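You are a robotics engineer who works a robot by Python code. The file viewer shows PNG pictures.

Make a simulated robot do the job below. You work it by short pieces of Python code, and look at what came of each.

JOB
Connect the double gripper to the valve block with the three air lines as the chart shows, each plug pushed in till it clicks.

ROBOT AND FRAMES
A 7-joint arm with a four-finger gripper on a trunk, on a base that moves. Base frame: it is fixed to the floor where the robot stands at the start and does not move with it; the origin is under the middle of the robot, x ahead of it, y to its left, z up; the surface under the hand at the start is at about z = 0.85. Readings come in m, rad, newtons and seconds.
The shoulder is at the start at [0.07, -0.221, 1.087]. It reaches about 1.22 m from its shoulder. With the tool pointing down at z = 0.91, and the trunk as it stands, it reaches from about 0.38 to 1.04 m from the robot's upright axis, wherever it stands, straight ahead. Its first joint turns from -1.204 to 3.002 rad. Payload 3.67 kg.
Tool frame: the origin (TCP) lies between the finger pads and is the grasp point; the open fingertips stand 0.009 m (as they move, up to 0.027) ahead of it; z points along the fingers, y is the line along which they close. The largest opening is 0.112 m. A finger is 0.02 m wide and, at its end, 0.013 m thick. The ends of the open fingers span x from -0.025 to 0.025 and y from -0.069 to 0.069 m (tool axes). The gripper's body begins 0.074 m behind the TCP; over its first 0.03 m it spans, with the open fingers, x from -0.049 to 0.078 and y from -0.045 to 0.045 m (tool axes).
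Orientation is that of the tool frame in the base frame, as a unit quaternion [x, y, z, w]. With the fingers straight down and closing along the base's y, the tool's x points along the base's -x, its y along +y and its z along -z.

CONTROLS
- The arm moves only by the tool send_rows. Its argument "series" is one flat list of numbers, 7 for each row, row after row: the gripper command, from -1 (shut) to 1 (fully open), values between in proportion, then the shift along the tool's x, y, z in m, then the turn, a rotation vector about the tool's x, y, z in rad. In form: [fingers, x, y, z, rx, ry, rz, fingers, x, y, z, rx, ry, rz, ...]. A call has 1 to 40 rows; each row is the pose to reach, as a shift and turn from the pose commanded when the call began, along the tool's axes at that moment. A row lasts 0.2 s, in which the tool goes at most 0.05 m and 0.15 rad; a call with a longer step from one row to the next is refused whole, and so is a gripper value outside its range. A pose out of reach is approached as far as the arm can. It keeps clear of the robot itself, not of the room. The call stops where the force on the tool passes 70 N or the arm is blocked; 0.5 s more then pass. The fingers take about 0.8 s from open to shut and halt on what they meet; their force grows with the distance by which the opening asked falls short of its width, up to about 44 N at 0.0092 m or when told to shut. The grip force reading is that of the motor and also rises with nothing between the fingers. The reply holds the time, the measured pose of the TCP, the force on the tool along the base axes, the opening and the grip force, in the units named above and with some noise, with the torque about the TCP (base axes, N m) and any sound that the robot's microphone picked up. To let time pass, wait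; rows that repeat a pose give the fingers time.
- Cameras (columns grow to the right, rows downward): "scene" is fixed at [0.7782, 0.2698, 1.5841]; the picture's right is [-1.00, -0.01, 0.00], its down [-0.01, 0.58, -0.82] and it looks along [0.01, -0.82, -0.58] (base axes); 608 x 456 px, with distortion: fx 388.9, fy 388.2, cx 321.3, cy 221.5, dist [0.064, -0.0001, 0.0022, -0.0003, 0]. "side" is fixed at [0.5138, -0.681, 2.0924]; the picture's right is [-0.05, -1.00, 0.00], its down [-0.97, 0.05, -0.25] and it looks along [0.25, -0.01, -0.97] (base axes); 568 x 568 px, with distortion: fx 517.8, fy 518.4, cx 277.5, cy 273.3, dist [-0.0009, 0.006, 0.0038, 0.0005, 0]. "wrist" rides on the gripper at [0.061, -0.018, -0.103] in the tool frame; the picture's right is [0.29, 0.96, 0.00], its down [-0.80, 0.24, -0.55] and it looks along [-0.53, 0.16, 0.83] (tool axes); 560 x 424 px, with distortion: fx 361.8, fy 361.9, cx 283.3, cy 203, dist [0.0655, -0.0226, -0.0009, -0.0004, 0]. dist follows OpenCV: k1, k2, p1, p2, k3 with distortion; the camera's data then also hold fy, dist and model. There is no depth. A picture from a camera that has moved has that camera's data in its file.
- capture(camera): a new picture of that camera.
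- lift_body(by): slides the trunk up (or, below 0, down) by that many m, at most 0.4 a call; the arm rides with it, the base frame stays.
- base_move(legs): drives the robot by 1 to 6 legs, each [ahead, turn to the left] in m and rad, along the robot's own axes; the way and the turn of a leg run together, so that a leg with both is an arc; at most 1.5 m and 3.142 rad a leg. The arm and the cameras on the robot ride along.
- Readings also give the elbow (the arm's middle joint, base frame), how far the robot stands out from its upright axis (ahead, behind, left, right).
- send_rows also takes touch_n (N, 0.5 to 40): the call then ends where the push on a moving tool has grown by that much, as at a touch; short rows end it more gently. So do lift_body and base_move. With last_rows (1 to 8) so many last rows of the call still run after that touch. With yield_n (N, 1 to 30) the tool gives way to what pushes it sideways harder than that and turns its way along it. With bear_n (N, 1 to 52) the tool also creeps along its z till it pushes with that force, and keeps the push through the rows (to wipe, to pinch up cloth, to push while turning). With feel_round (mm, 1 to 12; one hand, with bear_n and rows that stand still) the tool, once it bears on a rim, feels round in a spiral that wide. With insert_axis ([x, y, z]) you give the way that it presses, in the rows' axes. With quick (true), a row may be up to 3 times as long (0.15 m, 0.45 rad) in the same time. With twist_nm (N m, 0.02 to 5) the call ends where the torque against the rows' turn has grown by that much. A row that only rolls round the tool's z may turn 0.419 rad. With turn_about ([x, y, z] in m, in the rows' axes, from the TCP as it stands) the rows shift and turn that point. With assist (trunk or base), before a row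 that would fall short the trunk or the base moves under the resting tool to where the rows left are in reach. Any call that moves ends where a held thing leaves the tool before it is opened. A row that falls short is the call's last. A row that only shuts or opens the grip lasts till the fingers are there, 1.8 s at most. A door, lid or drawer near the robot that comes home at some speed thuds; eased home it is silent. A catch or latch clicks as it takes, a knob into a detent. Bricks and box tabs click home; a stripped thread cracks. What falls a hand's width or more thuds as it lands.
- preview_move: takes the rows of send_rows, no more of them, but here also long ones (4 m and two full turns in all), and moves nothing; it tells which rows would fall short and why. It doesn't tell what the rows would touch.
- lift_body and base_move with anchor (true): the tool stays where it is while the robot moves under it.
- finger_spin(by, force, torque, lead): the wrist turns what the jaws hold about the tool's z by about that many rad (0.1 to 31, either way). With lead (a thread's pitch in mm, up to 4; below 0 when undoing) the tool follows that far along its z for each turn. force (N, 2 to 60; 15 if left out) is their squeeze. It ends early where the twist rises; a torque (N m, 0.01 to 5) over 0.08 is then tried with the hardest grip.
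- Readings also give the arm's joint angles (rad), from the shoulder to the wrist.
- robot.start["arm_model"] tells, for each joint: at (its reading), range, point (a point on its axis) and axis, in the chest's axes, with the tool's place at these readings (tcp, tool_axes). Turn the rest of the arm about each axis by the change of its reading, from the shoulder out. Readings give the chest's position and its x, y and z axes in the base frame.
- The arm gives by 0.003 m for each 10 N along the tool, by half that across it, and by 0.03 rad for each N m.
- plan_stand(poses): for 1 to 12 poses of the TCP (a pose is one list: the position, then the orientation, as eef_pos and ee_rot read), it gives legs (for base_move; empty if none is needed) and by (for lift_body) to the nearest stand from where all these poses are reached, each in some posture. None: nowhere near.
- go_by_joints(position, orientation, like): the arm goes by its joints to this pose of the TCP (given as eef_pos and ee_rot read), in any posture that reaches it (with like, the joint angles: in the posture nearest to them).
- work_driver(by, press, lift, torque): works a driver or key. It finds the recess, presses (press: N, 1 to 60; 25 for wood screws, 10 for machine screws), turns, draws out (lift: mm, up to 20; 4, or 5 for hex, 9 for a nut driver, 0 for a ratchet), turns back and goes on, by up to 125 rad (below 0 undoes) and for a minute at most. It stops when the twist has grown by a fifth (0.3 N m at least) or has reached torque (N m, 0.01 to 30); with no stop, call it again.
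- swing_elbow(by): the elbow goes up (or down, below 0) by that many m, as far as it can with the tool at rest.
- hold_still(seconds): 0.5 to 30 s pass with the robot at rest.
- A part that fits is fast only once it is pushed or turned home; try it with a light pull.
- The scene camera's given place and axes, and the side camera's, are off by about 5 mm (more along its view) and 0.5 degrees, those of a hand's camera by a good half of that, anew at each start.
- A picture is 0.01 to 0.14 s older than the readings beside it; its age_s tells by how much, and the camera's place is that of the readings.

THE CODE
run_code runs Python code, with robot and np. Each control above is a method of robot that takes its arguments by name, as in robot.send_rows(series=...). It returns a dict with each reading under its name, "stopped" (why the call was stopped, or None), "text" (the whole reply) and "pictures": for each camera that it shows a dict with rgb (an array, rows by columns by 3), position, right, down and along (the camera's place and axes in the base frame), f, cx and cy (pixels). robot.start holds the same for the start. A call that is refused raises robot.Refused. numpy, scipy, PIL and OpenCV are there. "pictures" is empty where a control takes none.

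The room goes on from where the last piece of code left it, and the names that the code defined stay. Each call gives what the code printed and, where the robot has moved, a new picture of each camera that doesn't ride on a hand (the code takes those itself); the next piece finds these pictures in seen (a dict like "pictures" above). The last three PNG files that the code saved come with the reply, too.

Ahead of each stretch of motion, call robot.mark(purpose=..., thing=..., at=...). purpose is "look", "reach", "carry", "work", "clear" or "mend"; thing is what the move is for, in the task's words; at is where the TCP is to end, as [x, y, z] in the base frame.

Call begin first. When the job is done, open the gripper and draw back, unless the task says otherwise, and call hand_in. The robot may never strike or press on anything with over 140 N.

Request:
begin()

```text
The code runs in /workdir/runs/start0.
time: 0.0
eef_pos: [0.6791, -0.2772, 1.3216]
ee_rot: [0.001, 1.0, 0.0, 0.0]
contact_force: [-0.9, -0.3, 0.5]
wrist_torque: [0.03, -0.01, 0.01]
opening: 0.1118
gripper_force: 0.1
joint angles: [2.955, 0.031, -0.073, 1.559, -0.017, -1.396, -0.075]
elbow: [0.2013, -0.2415, 1.59]
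trunk travel left (down, up): [-0.535, 0.305]
robot x, y, heading: [-0.0001, 0.0006, 0.003]
stands out: [0.729, 0.28, 0.3, 0.356]
chest position: [-0.0008, 0.0, 1.0866]
chest axes: [[1.0, 0.0, -0.0001], [0.0, 1.0, 0.0003], [0.0001, -0.0003, 1.0]]
at 0 s; pictures: scene, side
```

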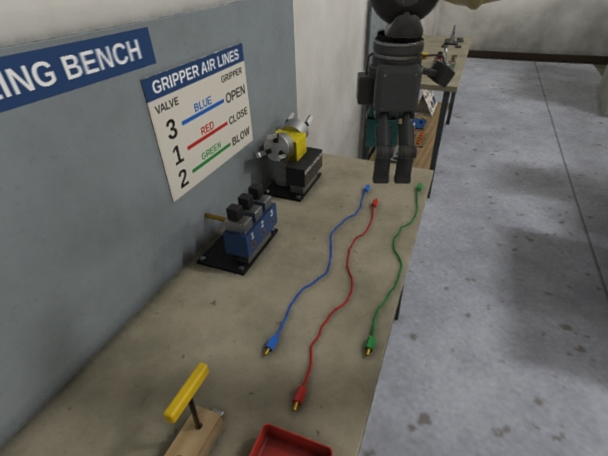

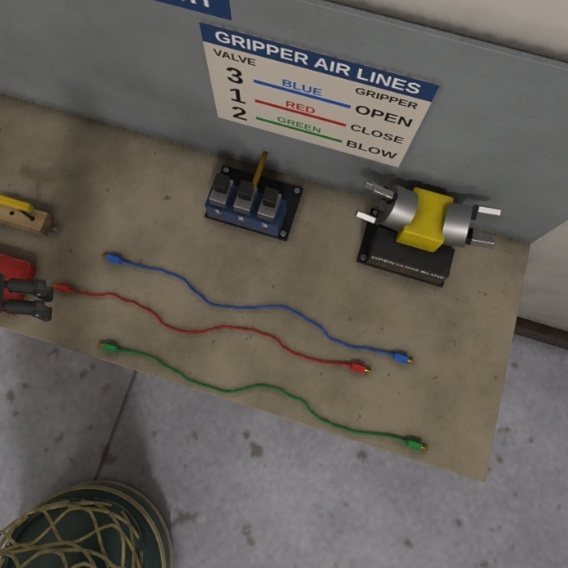

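```python
from PIL import Image
import cv2
print(robot.start.keys())
print(robot.start['text'])
print(robot.start['arm_model'])
P=robot.start['pictures']
for k,v in P.items():
    print(k,{a:b for a,b in v.items() if a!='rgb'})
def crop(rgb,box,s,name):
    im=Image.fromarray(np.asarray(rgb).astype(np.uint8)).crop(box)
    im=im.resize((int(im.width*s),int(im.height*s)),Image.BICUBIC); im.save(name)
crop(P['side']['rgb'],(180,130,520,310),4,'a.png')
crop(P['scene']['rgb'],(180,100,350,290),6,'b.png')
w=robot.capture(camera='wrist')
print(w['text'])
print({a:b for a,b in w['pictures']['wrist'].items() if a!='rgb'})
crop(w['pictures']['wrist']['rgb'],(0,0,560,424),2,'c.png')
```

```text
dict_keys(['stopped', 'text', 'time', 'eef_pos', 'ee_rot', 'contact_force', 'wrist_torque', 'opening', 'gripper_force', 'joint angles', 'elbow', 'trunk travel left (down, up)', 'robot x, y, heading', 'stands out', 'chest position', 'chest axes', 'pictures', 'arm_model'])
time: 0.0
eef_pos: [0.6791, -0.2772, 1.3216]
ee_rot: [0.001, 1.0, 0.0, 0.0]
contact_force: [-0.9, -0.3, 0.5]
wrist_torque: [0.03, -0.01, 0.01]
opening: 0.1118
gripper_force: 0.1
joint angles: [2.955, 0.031, -0.073, 1.559, -0.017, -1.396, -0.075]
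elbow: [0.2013, -0.2415, 1.59]
trunk travel left (down, up): [-0.535, 0.305]
robot x, y, heading: [-0.0001, 0.0006, 0.003]
stands out: [0.729, 0.28, 0.3, 0.356]
chest position: [-0.0008, 0.0, 1.0866]
chest axes: [[1.0, 0.0, -0.0001], [0.0, 1.0, 0.0003], [0.0001, -0.0003, 1.0]]
{'at': [2.95572, 0.03124, -0.0733, 1.55788, -0.01728, -1.39574, -0.07453], 'range': [[-1.15192, 2.96706], [-0.40143, 2.56563], [-2.56563, 2.56563], [0.03491, 2.51327], [-2.86234, 2.86234], [-2.00713, 2.00713], [-3.00197, 3.00197]], 'point': [[0.0699, -0.1358, 0.0001], [0.0699, -0.2211, 0.0002], [0.0987, -0.226, 0.1534], [0.2017, -0.2399, 0.5042], [0.3588, -0.2523, 0.5135], [0.6793, -0.2763, 0.4568], [0.6793, -0.2764, 0.4018]], 'axis': [[0.0, -1.0, 0.0003], [0.9828, -0.0001, -0.1847], [0.1846, -0.0309, 0.9823], [0.0778, 0.9968, 0.0167], [0.982, -0.0737, -0.1737], [-0.0748, -0.9972, 0.0002], [0.0004, -0.0003, -1.0]], 'slides': [False, False, False, False, False, False, False], 'tcp': [0.6794, -0.2764, 0.2353], 'tool_axes': [[-1.0, 0.0004, -0.0004], [0.0004, 1.0, -0.0003], [0.0004, -0.0003, -1.0]]}
scene {'position': array([0.7782, 0.2698, 1.5841]), 'right': array([-1.    , -0.0092,  0.    ]), 'down': array([-0.0053,  0.5763, -0.8172]), 'along': array([ 0.0076, -0.8172, -0.5763]), 'f': 388.9, 'cx': 321.3, 'cy': 221.5, 'fy': 388.2, 'dist': array([ 0.064 , -0.0001,  0.0022, -0.0003,  0.    ]), 'model': 'radial', 'age_s': 0.075}
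wrist {'position': array([ 0.62  , -0.2951,  1.4269]), 'right': array([-2.876e-01,  9.577e-01,  7.000e-04]), 'down': array([0.7977, 0.2391, 0.5535]), 'along': array([ 0.53  ,  0.1598, -0.8328]), 'f': 361.8, 'cx': 283.3, 'cy': 203.0, 'fy': 361.9, 'dist': array([ 0.0655, -0.0226, -0.0009, -0.0004,  0.    ]), 'model': 'radial', 'age_s': 0.015}
side {'position': array([ 0.5138, -0.681 ,  2.0924]), 'right': array([-0.0517, -0.9987,  0.    ]), 'down': array([-0.9667,  0.05  , -0.2511]), 'along': array([ 0.2508, -0.013 , -0.968 ]), 'f': 517.8, 'cx': 277.5, 'cy': 273.3, 'fy': 518.4, 'dist': array([-0.0009,  0.006 ,  0.0038,  0.0005,  0.    ]), 'model': 'radial', 'age_s': 0.083}
taken
{'position': array([ 0.62  , -0.2951,  1.4269]), 'right': array([-2.876e-01,  9.577e-01,  7.000e-04]), 'down': array([0.7977, 0.2391, 0.5535]), 'along': array([ 0.53  ,  0.1598, -0.8328]), 'f': 361.8, 'cx': 283.3, 'cy': 203.0, 'fy': 361.9, 'dist': array([ 0.0655, -0.0226, -0.0009, -0.0004,  0.    ]), 'model': 'radial', 'age_s': 0.015}
at 0 s; pictures: a.png, b.png, c.png
```

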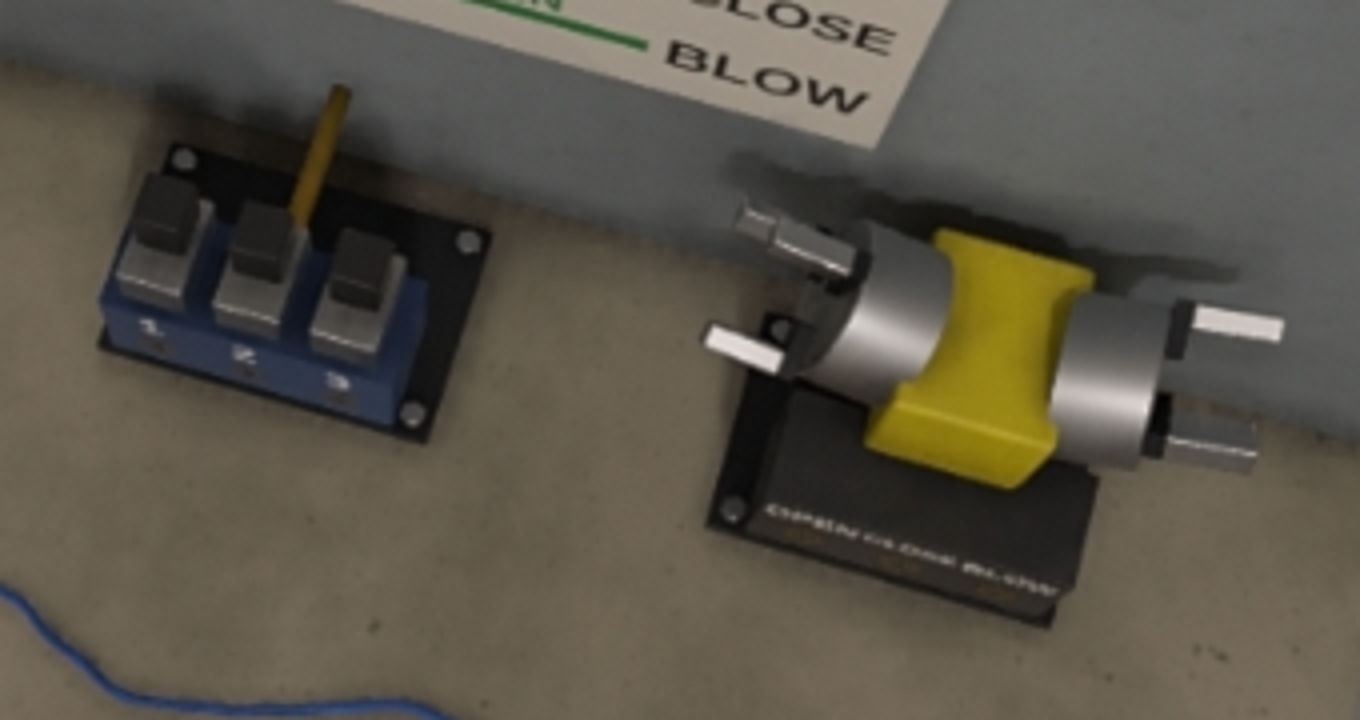

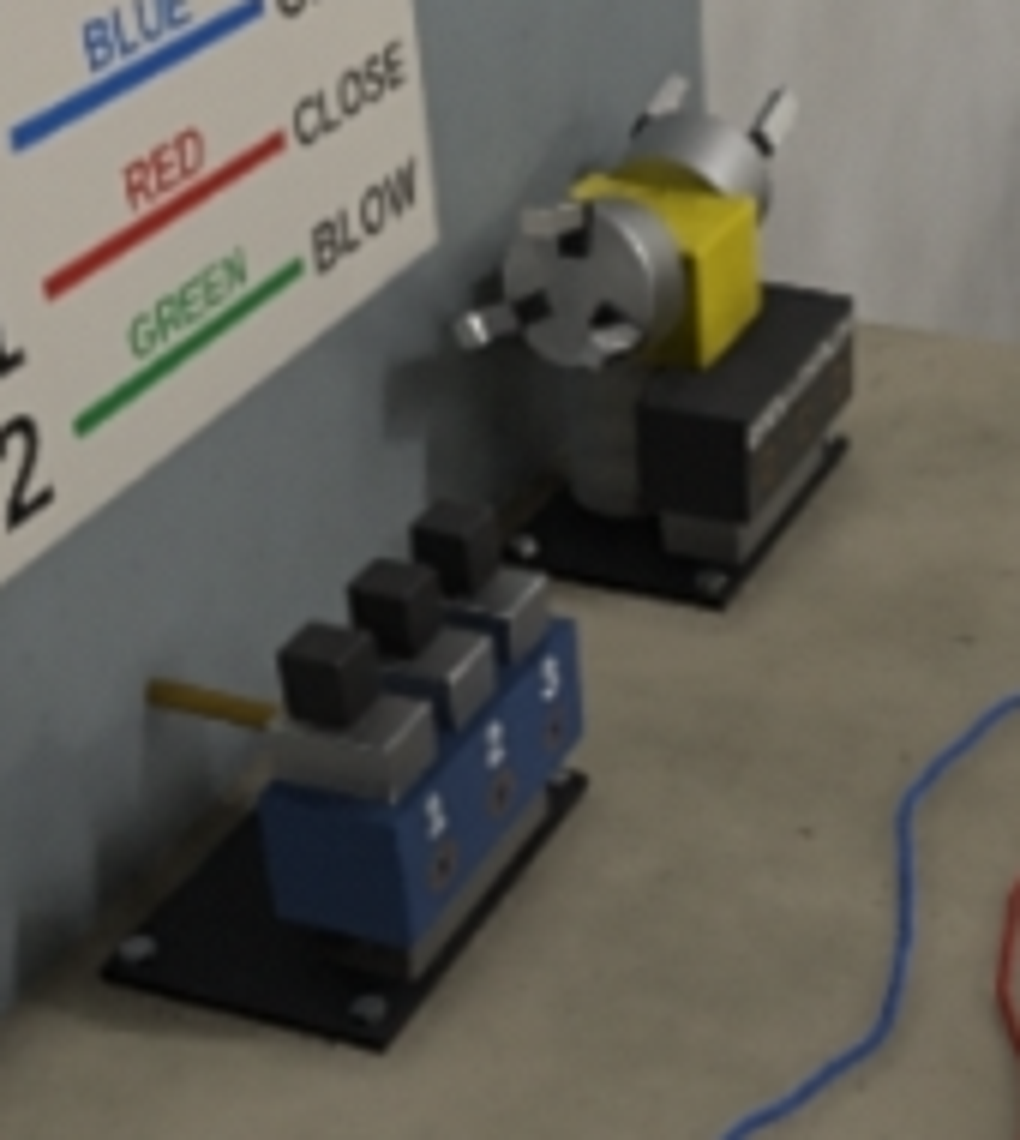

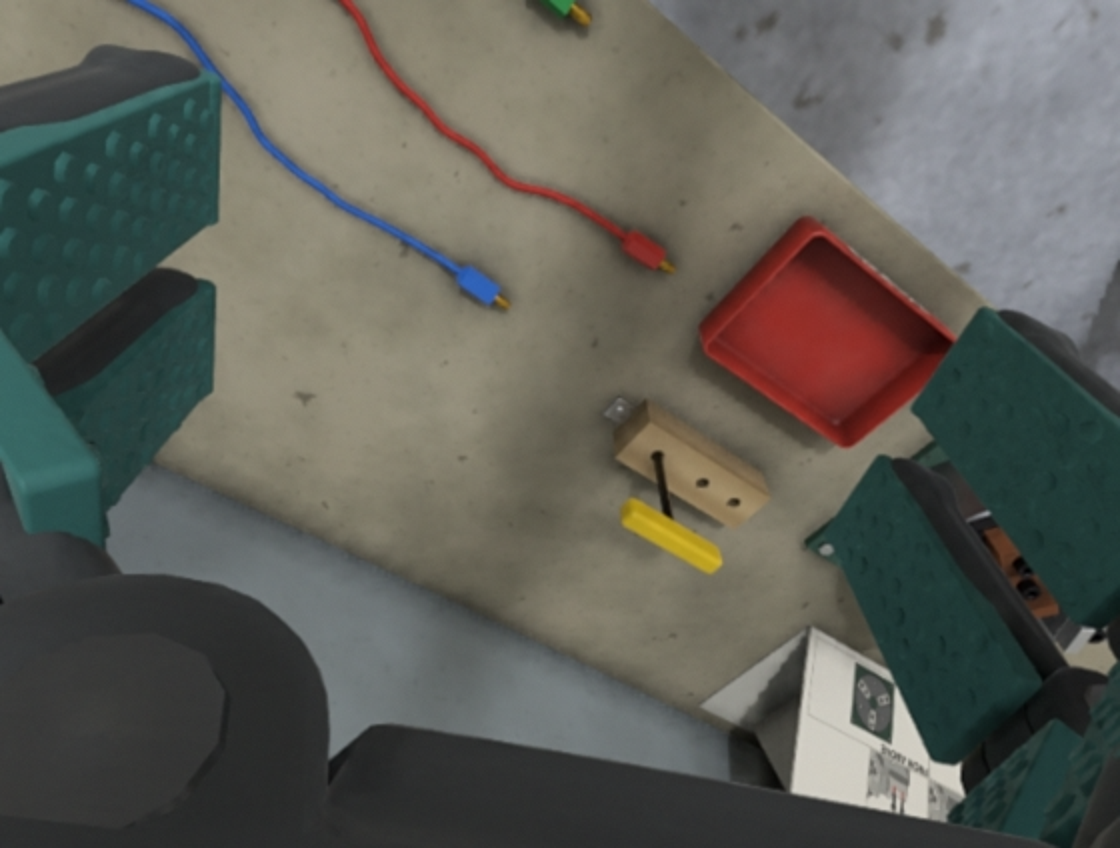

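```python
from scipy.spatial.transform import Rotation as Rot
from scipy.optimize import least_squares
np.set_printoptions(precision=4,suppress=True,linewidth=160)
def Kd(c): return np.array([[c['f'],0,c['cx']],[0,c['fy'],c['cy']],[0,0,1.]]),np.array(c['dist'],float)
def Rc(c):
    R=np.array([c['right'],c['down'],c['along']],float).T
    u,s,vt=np.linalg.svd(R); return u@vt
def ray(c,uv):
    K,d=Kd(c); p=cv2.undistortPoints(np.array([[uv]],float),K,d)[0,0]
    r=Rc(c)@np.array([p[0],p[1],1]); return np.array(c['position'],float),r/np.linalg.norm(r)
def onz(c,uv,z):
    o,r=ray(c,uv); return o+r*(z-o[2])/r[2]
def proj(c,X):
    K,d=Kd(c); X=np.atleast_2d(np.array(X,float)); Xc=(X-np.array(c['position']))@Rc(c)
    return cv2.projectPoints(Xc,np.zeros(3),np.zeros(3),K,d)[0][:,0,:]
def tri(obs):
    A=np.zeros((3,3));b=np.zeros(3)
    for c,uv in obs:
        o,r=ray(c,uv); M=np.eye(3)-np.outer(r,r); A+=M;b+=M@o
    X=np.linalg.solve(A,b)
    return X,[np.round(proj(c,X)[0]-uv,1) for c,uv in obs]
from PIL import ImageDraw
def zoom(c,box,s,name=None,pts=None,gain=1.0,gamma=1.0,grid=10):
    rgb=np.asarray(c['rgb']).astype(float)/255
    rgb=(np.clip(rgb*gain,0,1)**gamma*255).astype(np.uint8)
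    box=[int(b) for b in box]
    im=Image.fromarray(rgb).crop(box); im=im.resize((int(im.width*s),int(im.height*s)),Image.BICUBIC)
    d=ImageDraw.Draw(im)
    f=lambda u,v:((u-box[0]+0.5)*s,(v-box[1]+0.5)*s)
    if grid:
        for u in range((box[0]//grid+1)*grid,box[2],grid):
            x,_=f(u,0); d.line([(x,0),(x,8)],fill=(255,255,0)); d.text((x+2,8),str(u),fill=(255,255,0))
        for v in range((box[1]//grid+1)*grid,box[3],grid):
            _,y=f(0,v); d.line([(0,y),(8,y)],fill=(255,255,0)); d.text((10,y-5),str(v),fill=(255,255,0))
    if pts is not None:
        for u,v in pts:
            x,y=f(u,v); d.ellipse([x-2,y-2,x+2,y+2],outline=(255,0,255),fill=(255,0,255))
    if name: im.save(name)
    return im
def sheet(ims,name,cols=3):
    w=max(i.width for i in ims);h=max(i.height for i in ims)
    S=Image.new('RGB',(w*cols,h*((len(ims)+cols-1)//cols)))
    for k,i in enumerate(ims): S.paste(i,((k%cols)*w,(k//cols)*h))
    S.save(name)
def avg(cam,n=8):
    cs=[robot.capture(camera=cam)['pictures'][cam] for _ in range(n)]
    c=dict(cs[-1]); c['rgb']=np.mean([np.asarray(x['rgb'],float) for x in cs],0)
    for k in ['position','right','down','along']: c[k]=np.mean([x[k] for x in cs],0)
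    return c
S0=avg('side');C0=avg('scene');W0=avg('wrist')
sp=[(113,258),(62,288),(108,346),(402,358),(359,368),(416,444)]
cp=[(271,345),(299,397),(370,345),(367,187),(375,203),(419,187)]
sheet([zoom(S0,(u-20,v-20,u+20,v+20),10) for u,v in sp],'a.png')
sheet([zoom(C0,(u-20,v-20,u+20,v+20),10) for u,v in cp],'b.png')
sheet([zoom(W0,(u-25,v-25,u+25,v+25),10) for u,v in [(242,143),(324,126),(282,25)]],'c.png')
```

```text
at 0 s; pictures: a.png, b.png, c.png
```

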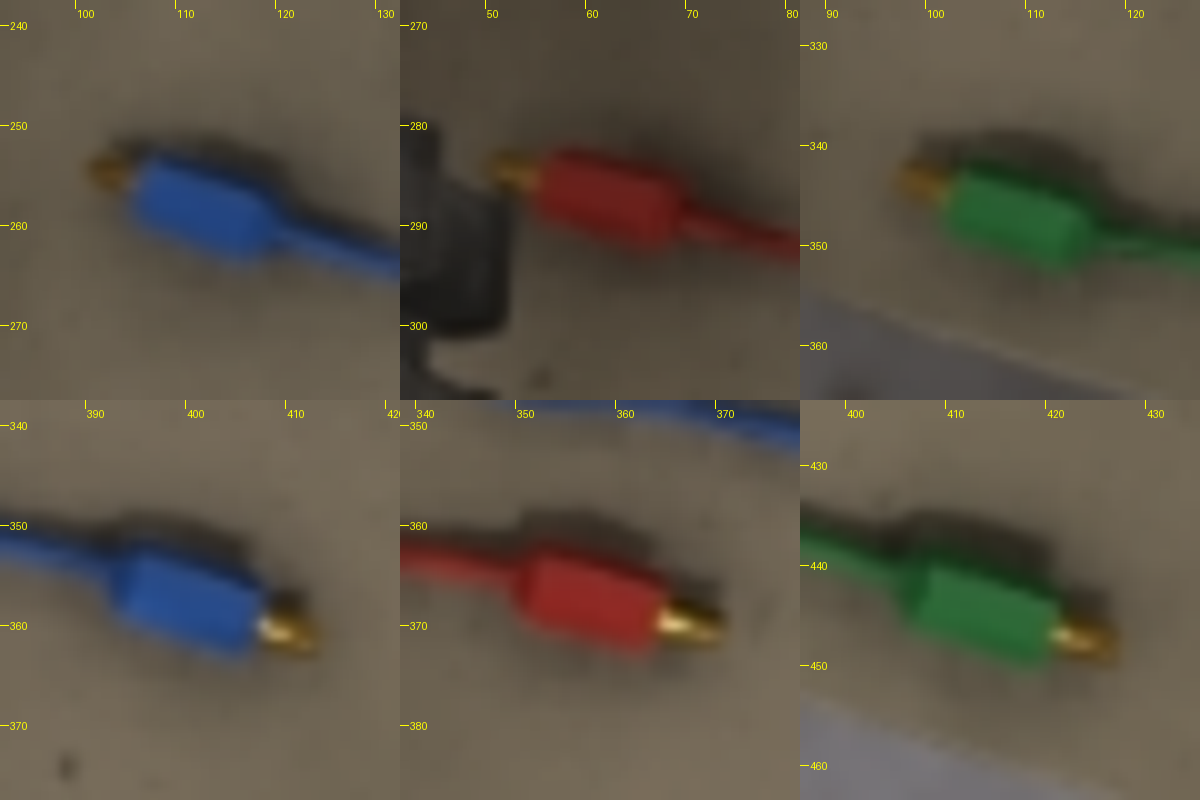

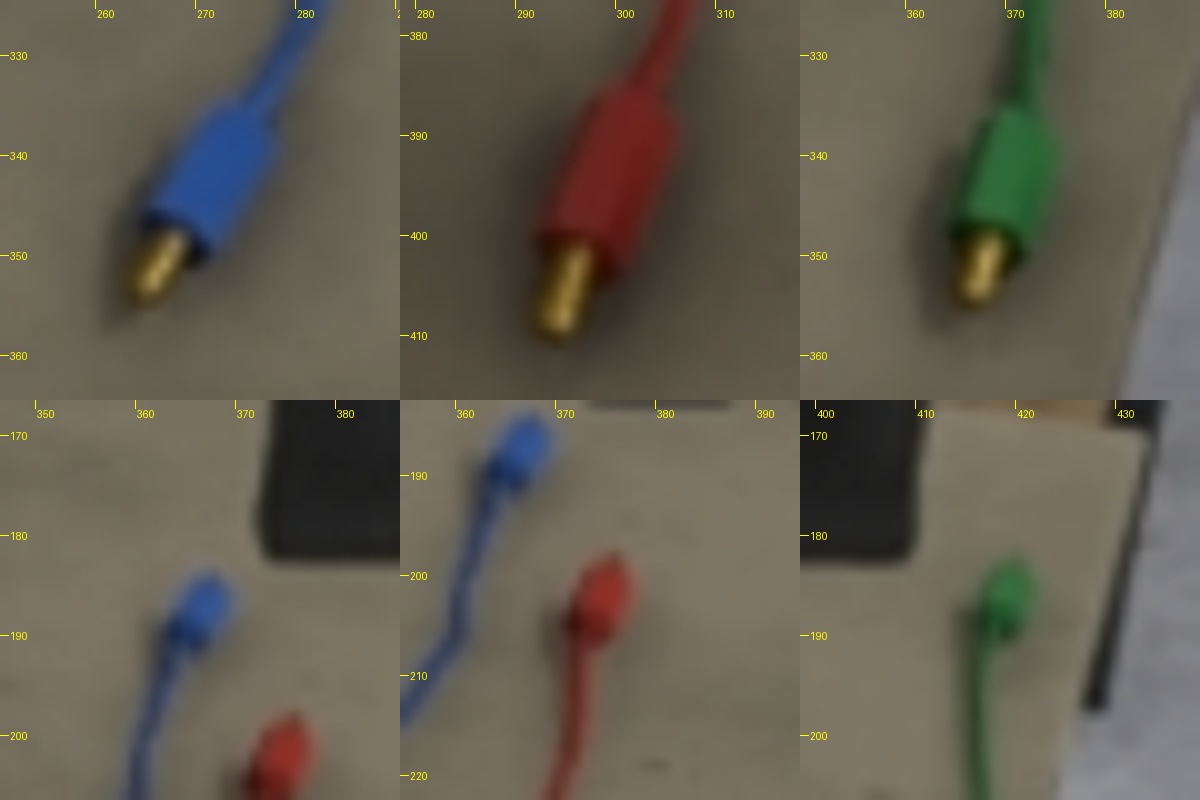

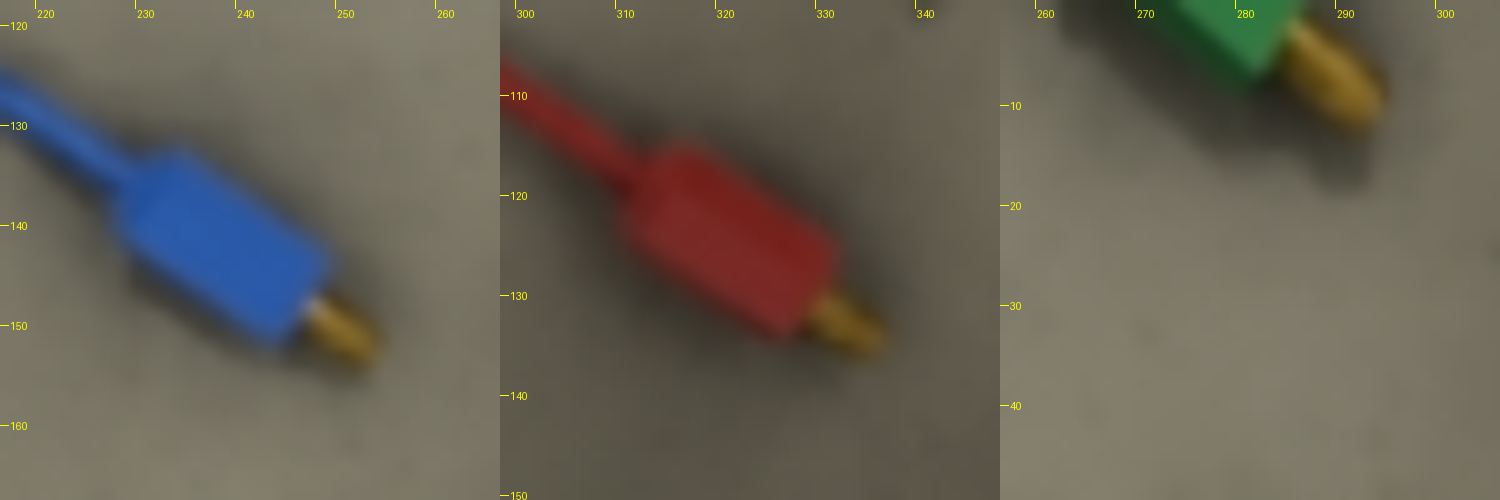

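```python
obsd={
'bL_tip':[(S0,(101.5,254.3)),(C0,(264.8,353.6)),(W0,(253.7,152.8))],
'rL_tip':[(S0,(50.5,284.3)),(C0,(294.1,409.2)),(W0,(336.2,135))],
'gL_tip':[(S0,(97.3,343.2)),(C0,(366.9,353.9)),(W0,(293.6,10.7))],
'bL':[(S0,(113,258.3)),(C0,(271.3,343)),(W0,(238.7,142.3))],
'rL':[(S0,(62.3,287.3)),(C0,(299,395)),(W0,(321.3,124.6))],
'gL':[(S0,(109.3,347)),(C0,(370,343.3))],
'bR':[(S0,(400.2,357.4)),(C0,(366.3,187.8))],
'rR':[(S0,(357.6,367.5)),(C0,(374.4,203))],
'gR':[(S0,(413.5,444.6)),(C0,(418.9,186.7))],
}
for k,o in obsd.items(): print(k,*tri(o))
sheet([zoom(S0,(195,160,305,245),7,gain=1.6),zoom(S0,(350,205,460,290),7,gain=1.6),zoom(C0,(190,190,300,275),7,gain=1.6),zoom(C0,(240,120,350,205),7,gain=1.6)],'a.png',2)
sheet([zoom(S0,(205,200,280,240),10,gain=2),zoom(S0,(365,245,450,285),10,gain=2),zoom(C0,(240,200,285,255),10,gain=2),zoom(C0,(295,145,330,200),10,gain=2)],'b.png',2)
```

```text
bL_tip [ 0.9046 -0.2632  0.8529] [array([0.9, 0.9]), array([0.9, 0.4]), array([0. , 2.7])]
rL_tip [ 0.8326 -0.1397  0.8545] [array([0.2, 1.5]), array([0.7, 0.6]), array([-1.3,  2.9])]
gL_tip [ 0.6809 -0.2623  0.8573] [array([0.7, 1.8]), array([ 1.5, -0. ]), array([-0.6,  6.2])]
bL [ 0.8935 -0.292   0.8515] [array([1. , 0.8]), array([1. , 0.4]), array([0.4, 2.8])]
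rL [ 0.8241 -0.169   0.8524] [array([0.5, 1.4]), array([1.1, 0.7]), array([-1.1,  3.5])]
gL [ 0.6747 -0.2894  0.8577] [array([ 0., -0.]), array([0., 0.])]
bR [ 0.6191 -0.9774  0.857 ] [array([ 0.2, -2. ]), array([1.2, 0.3])]
rR [ 0.6002 -0.8748  0.856 ] [array([ 0.2, -1.7]), array([1.1, 0.2])]
gR [ 0.4241 -0.9855  0.8581] [array([ 0.3, -2.4]), array([1.5, 0.2])]
at 0 s; pictures: a.png, b.png
```

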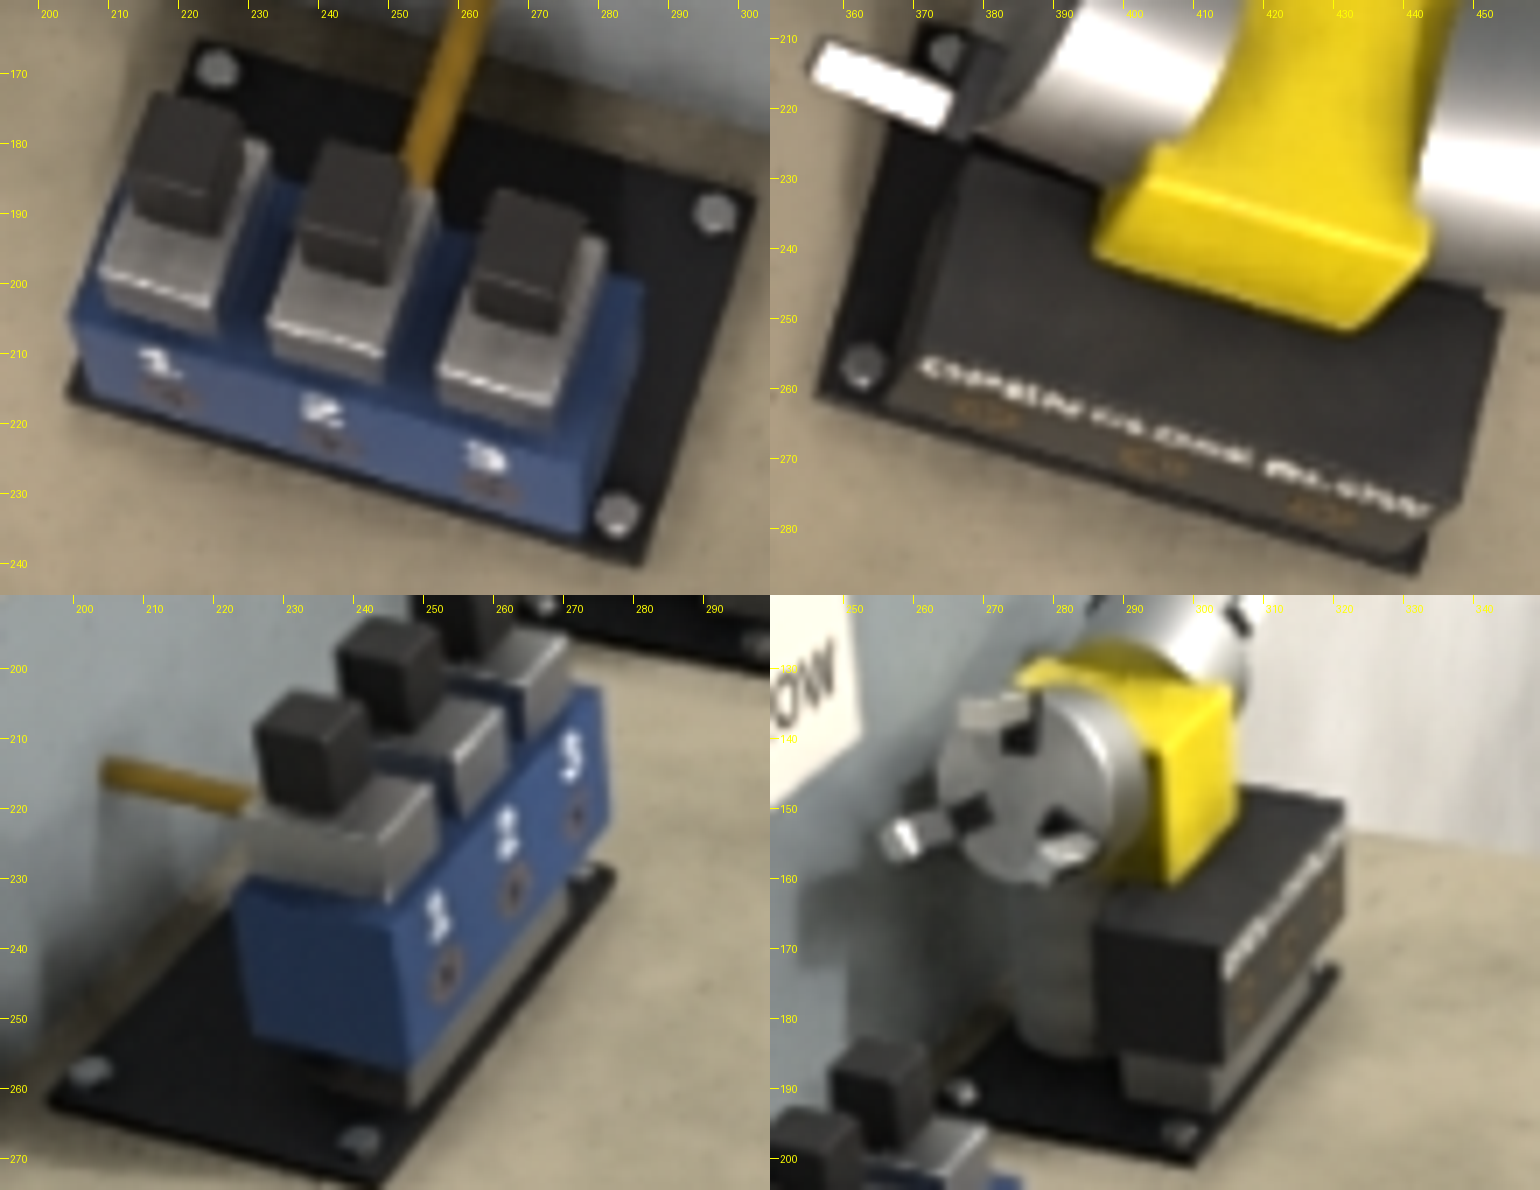

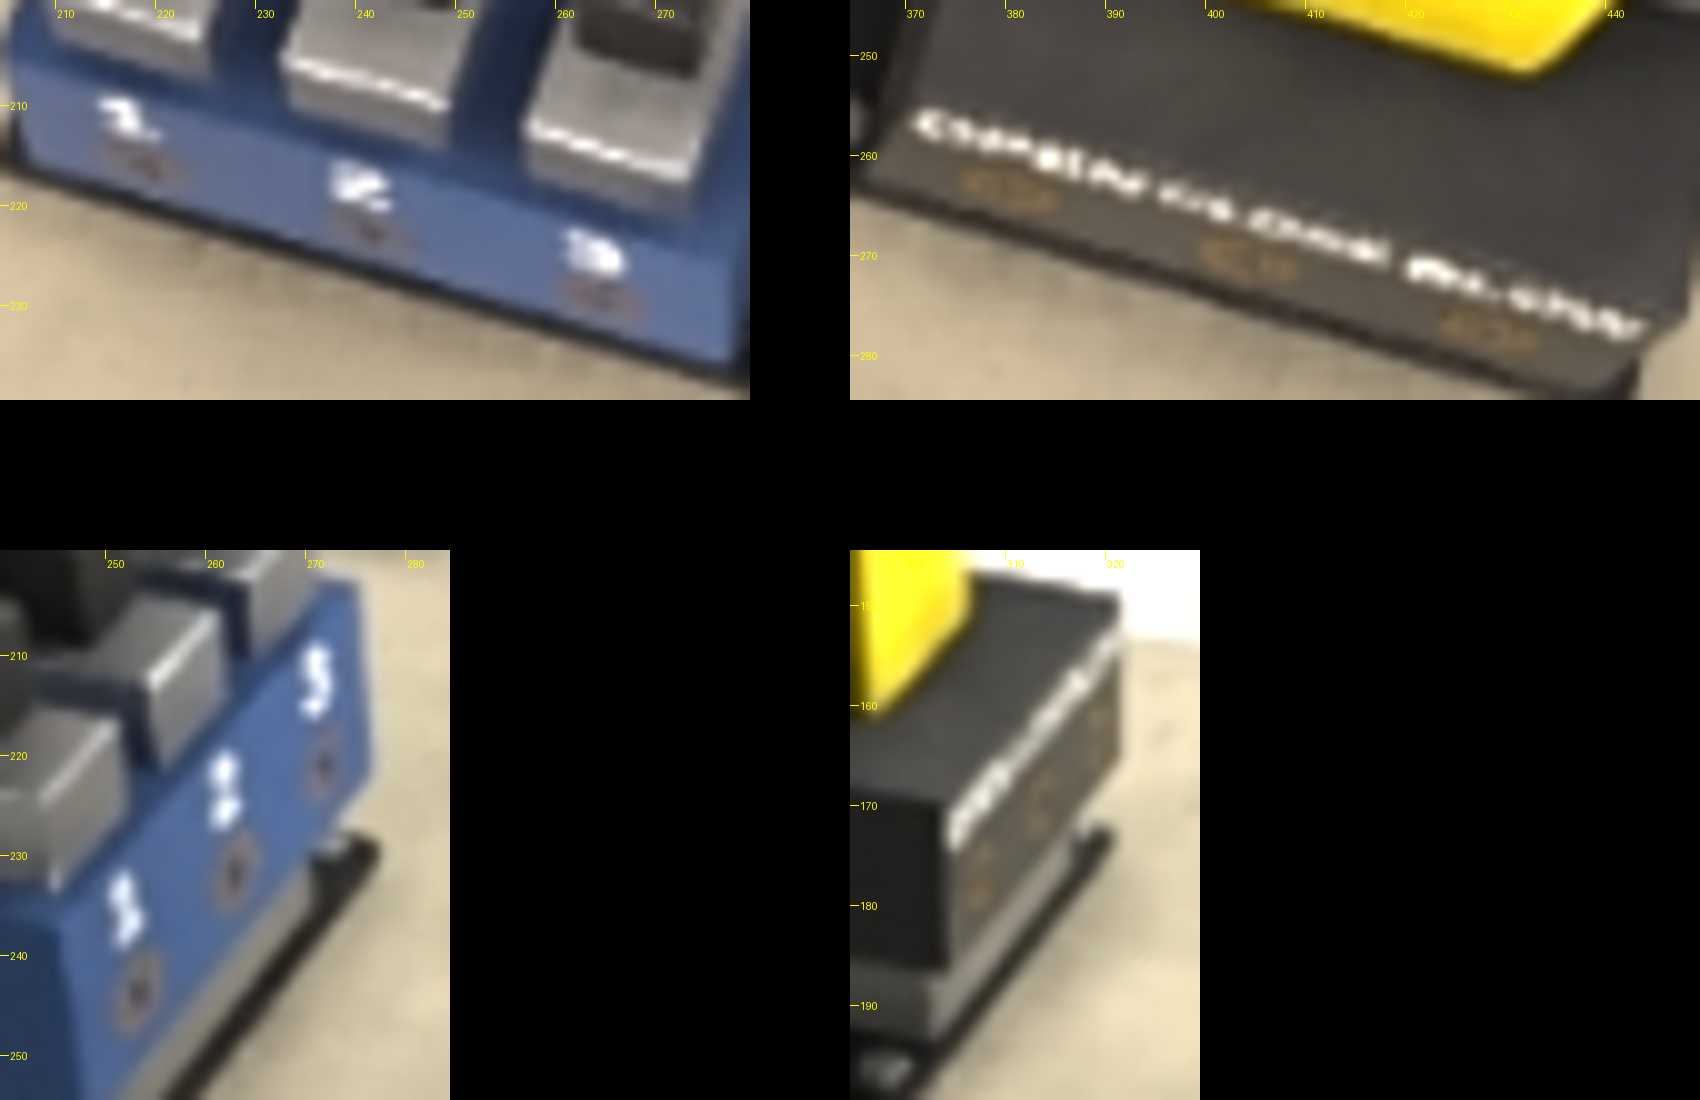

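```python
obsd.update({
'p1':[(S0,(218.8,216)),(C0,(253.3,243.4))],
'p2':[(S0,(241.5,222.4)),(C0,(263,231.7))],
'p3':[(S0,(264.6,229)),(C0,(271.9,221))],
'pO':[(S0,(380.3,263.7)),(C0,(307.6,177.2))],
'pC':[(S0,(404.3,270.6)),(C0,(313.5,169.8))],
'pB':[(S0,(428.3,277.6)),(C0,(319.2,163))],
'sV_bl':[(S0,(225.6,169.3)),(C0,(202.3,257.6))],
'sV_fr':[(S0,(282.6,232.9)),(C0,(272.3,228.6))],
'sG_fl':[(S0,(362.8,256.6)),(C0,(298,196.4))],
'sG_bl':[(S0,(375,211.8)),(C0,(266.8,190.3))],
})
X={}
for k,o in obsd.items():
    X[k],e=tri(o); print(k,X[k],e)
for a,b in [('p1','p3'),('pO','pB'),('sG_fl','sG_bl'),('p1','pB')]:
    d=X[b]-X[a]; print(a,b,np.linalg.norm(d),np.degrees(np.arctan2(d[1],d[0])))
for uv in [(0,96),(528,243),(485,481),(0,328),(100,359),(300,421)]: print(uv,onz(S0,uv,0.848))
zoom(S0,(0,0,568,568),2.4,'a.png',gain=1.4,grid=50)
zoom(C0,(0,0,608,456),2.4,'b.png',gain=1.4,grid=50)
zoom(W0,(0,0,560,424),2.4,'c.png',gain=1.4,grid=50)
```

```text
bL_tip [ 0.9046 -0.2632  0.8529] [array([0.9, 0.9]), array([0.9, 0.4]), array([0. , 2.7])]
rL_tip [ 0.8326 -0.1397  0.8545] [array([0.2, 1.5]), array([0.7, 0.6]), array([-1.3,  2.9])]
gL_tip [ 0.6809 -0.2623  0.8573] [array([0.7, 1.8]), array([ 1.5, -0. ]), array([-0.6,  6.2])]
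bL [ 0.8935 -0.292   0.8515] [array([1. , 0.8]), array([1. , 0.4]), array([0.4, 2.8])]
rL [ 0.8241 -0.169   0.8524] [array([0.5, 1.4]), array([1.1, 0.7]), array([-1.1,  3.5])]
gL [ 0.6747 -0.2894  0.8577] [array([ 0., -0.]), array([0., 0.])]
bR [ 0.6191 -0.9774  0.857 ] [array([ 0.2, -2. ]), array([1.2, 0.3])]
rR [ 0.6002 -0.8748  0.856 ] [array([ 0.2, -1.7]), array([1.1, 0.2])]
gR [ 0.4241 -0.9855  0.8581] [array([ 0.3, -2.4]), array([1.5, 0.2])]
p1 [ 0.9692 -0.563   0.9215] [array([ 0., -1.]), array([0.8, 0.3])]
p2 [ 0.9501 -0.6171  0.9212] [array([ 0. , -0.9]), array([0.8, 0.3])]
p3 [ 0.931  -0.6717  0.9201] [array([ 0., -1.]), array([0.8, 0.3])]
pO [ 0.8332 -0.9399  0.9204] [array([ 0.1, -2. ]), array([1.3, 0.4])]
pC [ 0.8136 -0.9942  0.9213] [array([ 0.1, -2.1]), array([1.3, 0.4])]
pB [ 0.7938 -1.0479  0.9219] [array([ 0.1, -2. ]), array([1.2, 0.4])]
sV_bl [ 1.1221 -0.577   0.8583] [array([-0. , -0.8]), array([0.8, 0.3])]
sV_fr [ 0.9393 -0.7159  0.8598] [array([ 0. , -0.9]), array([0.7, 0.2])]
sG_fl [ 0.8688 -0.9118  0.8586] [array([ 0.1, -1.3]), array([0.9, 0.3])]
sG_bl [ 0.9854 -0.9539  0.8581] [array([ 0. , -1.2]), array([0.8, 0.3])]
p1 p3 0.11528345788055816 -109.3903685576121
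pO pB 0.11500533095156229 -110.06285997256066
sG_fl sG_bl 0.12391172395459037 -19.871092775264877
p1 pB 0.5157156985149017 -109.89270819060522
(0, 96) [1.3771 0.0341 0.848 ]
(528, 243) [ 0.8835 -1.3324  0.848 ]
(485, 481) [ 0.3337 -1.1374  0.848 ]
(0, 328) [ 0.7361 -0.021   0.848 ]
(100, 359) [ 0.6486 -0.2651  0.848 ]
(300, 421) [ 0.4827 -0.7313  0.848 ]
at 0 s; pictures: a.png, b.png, c.png
```

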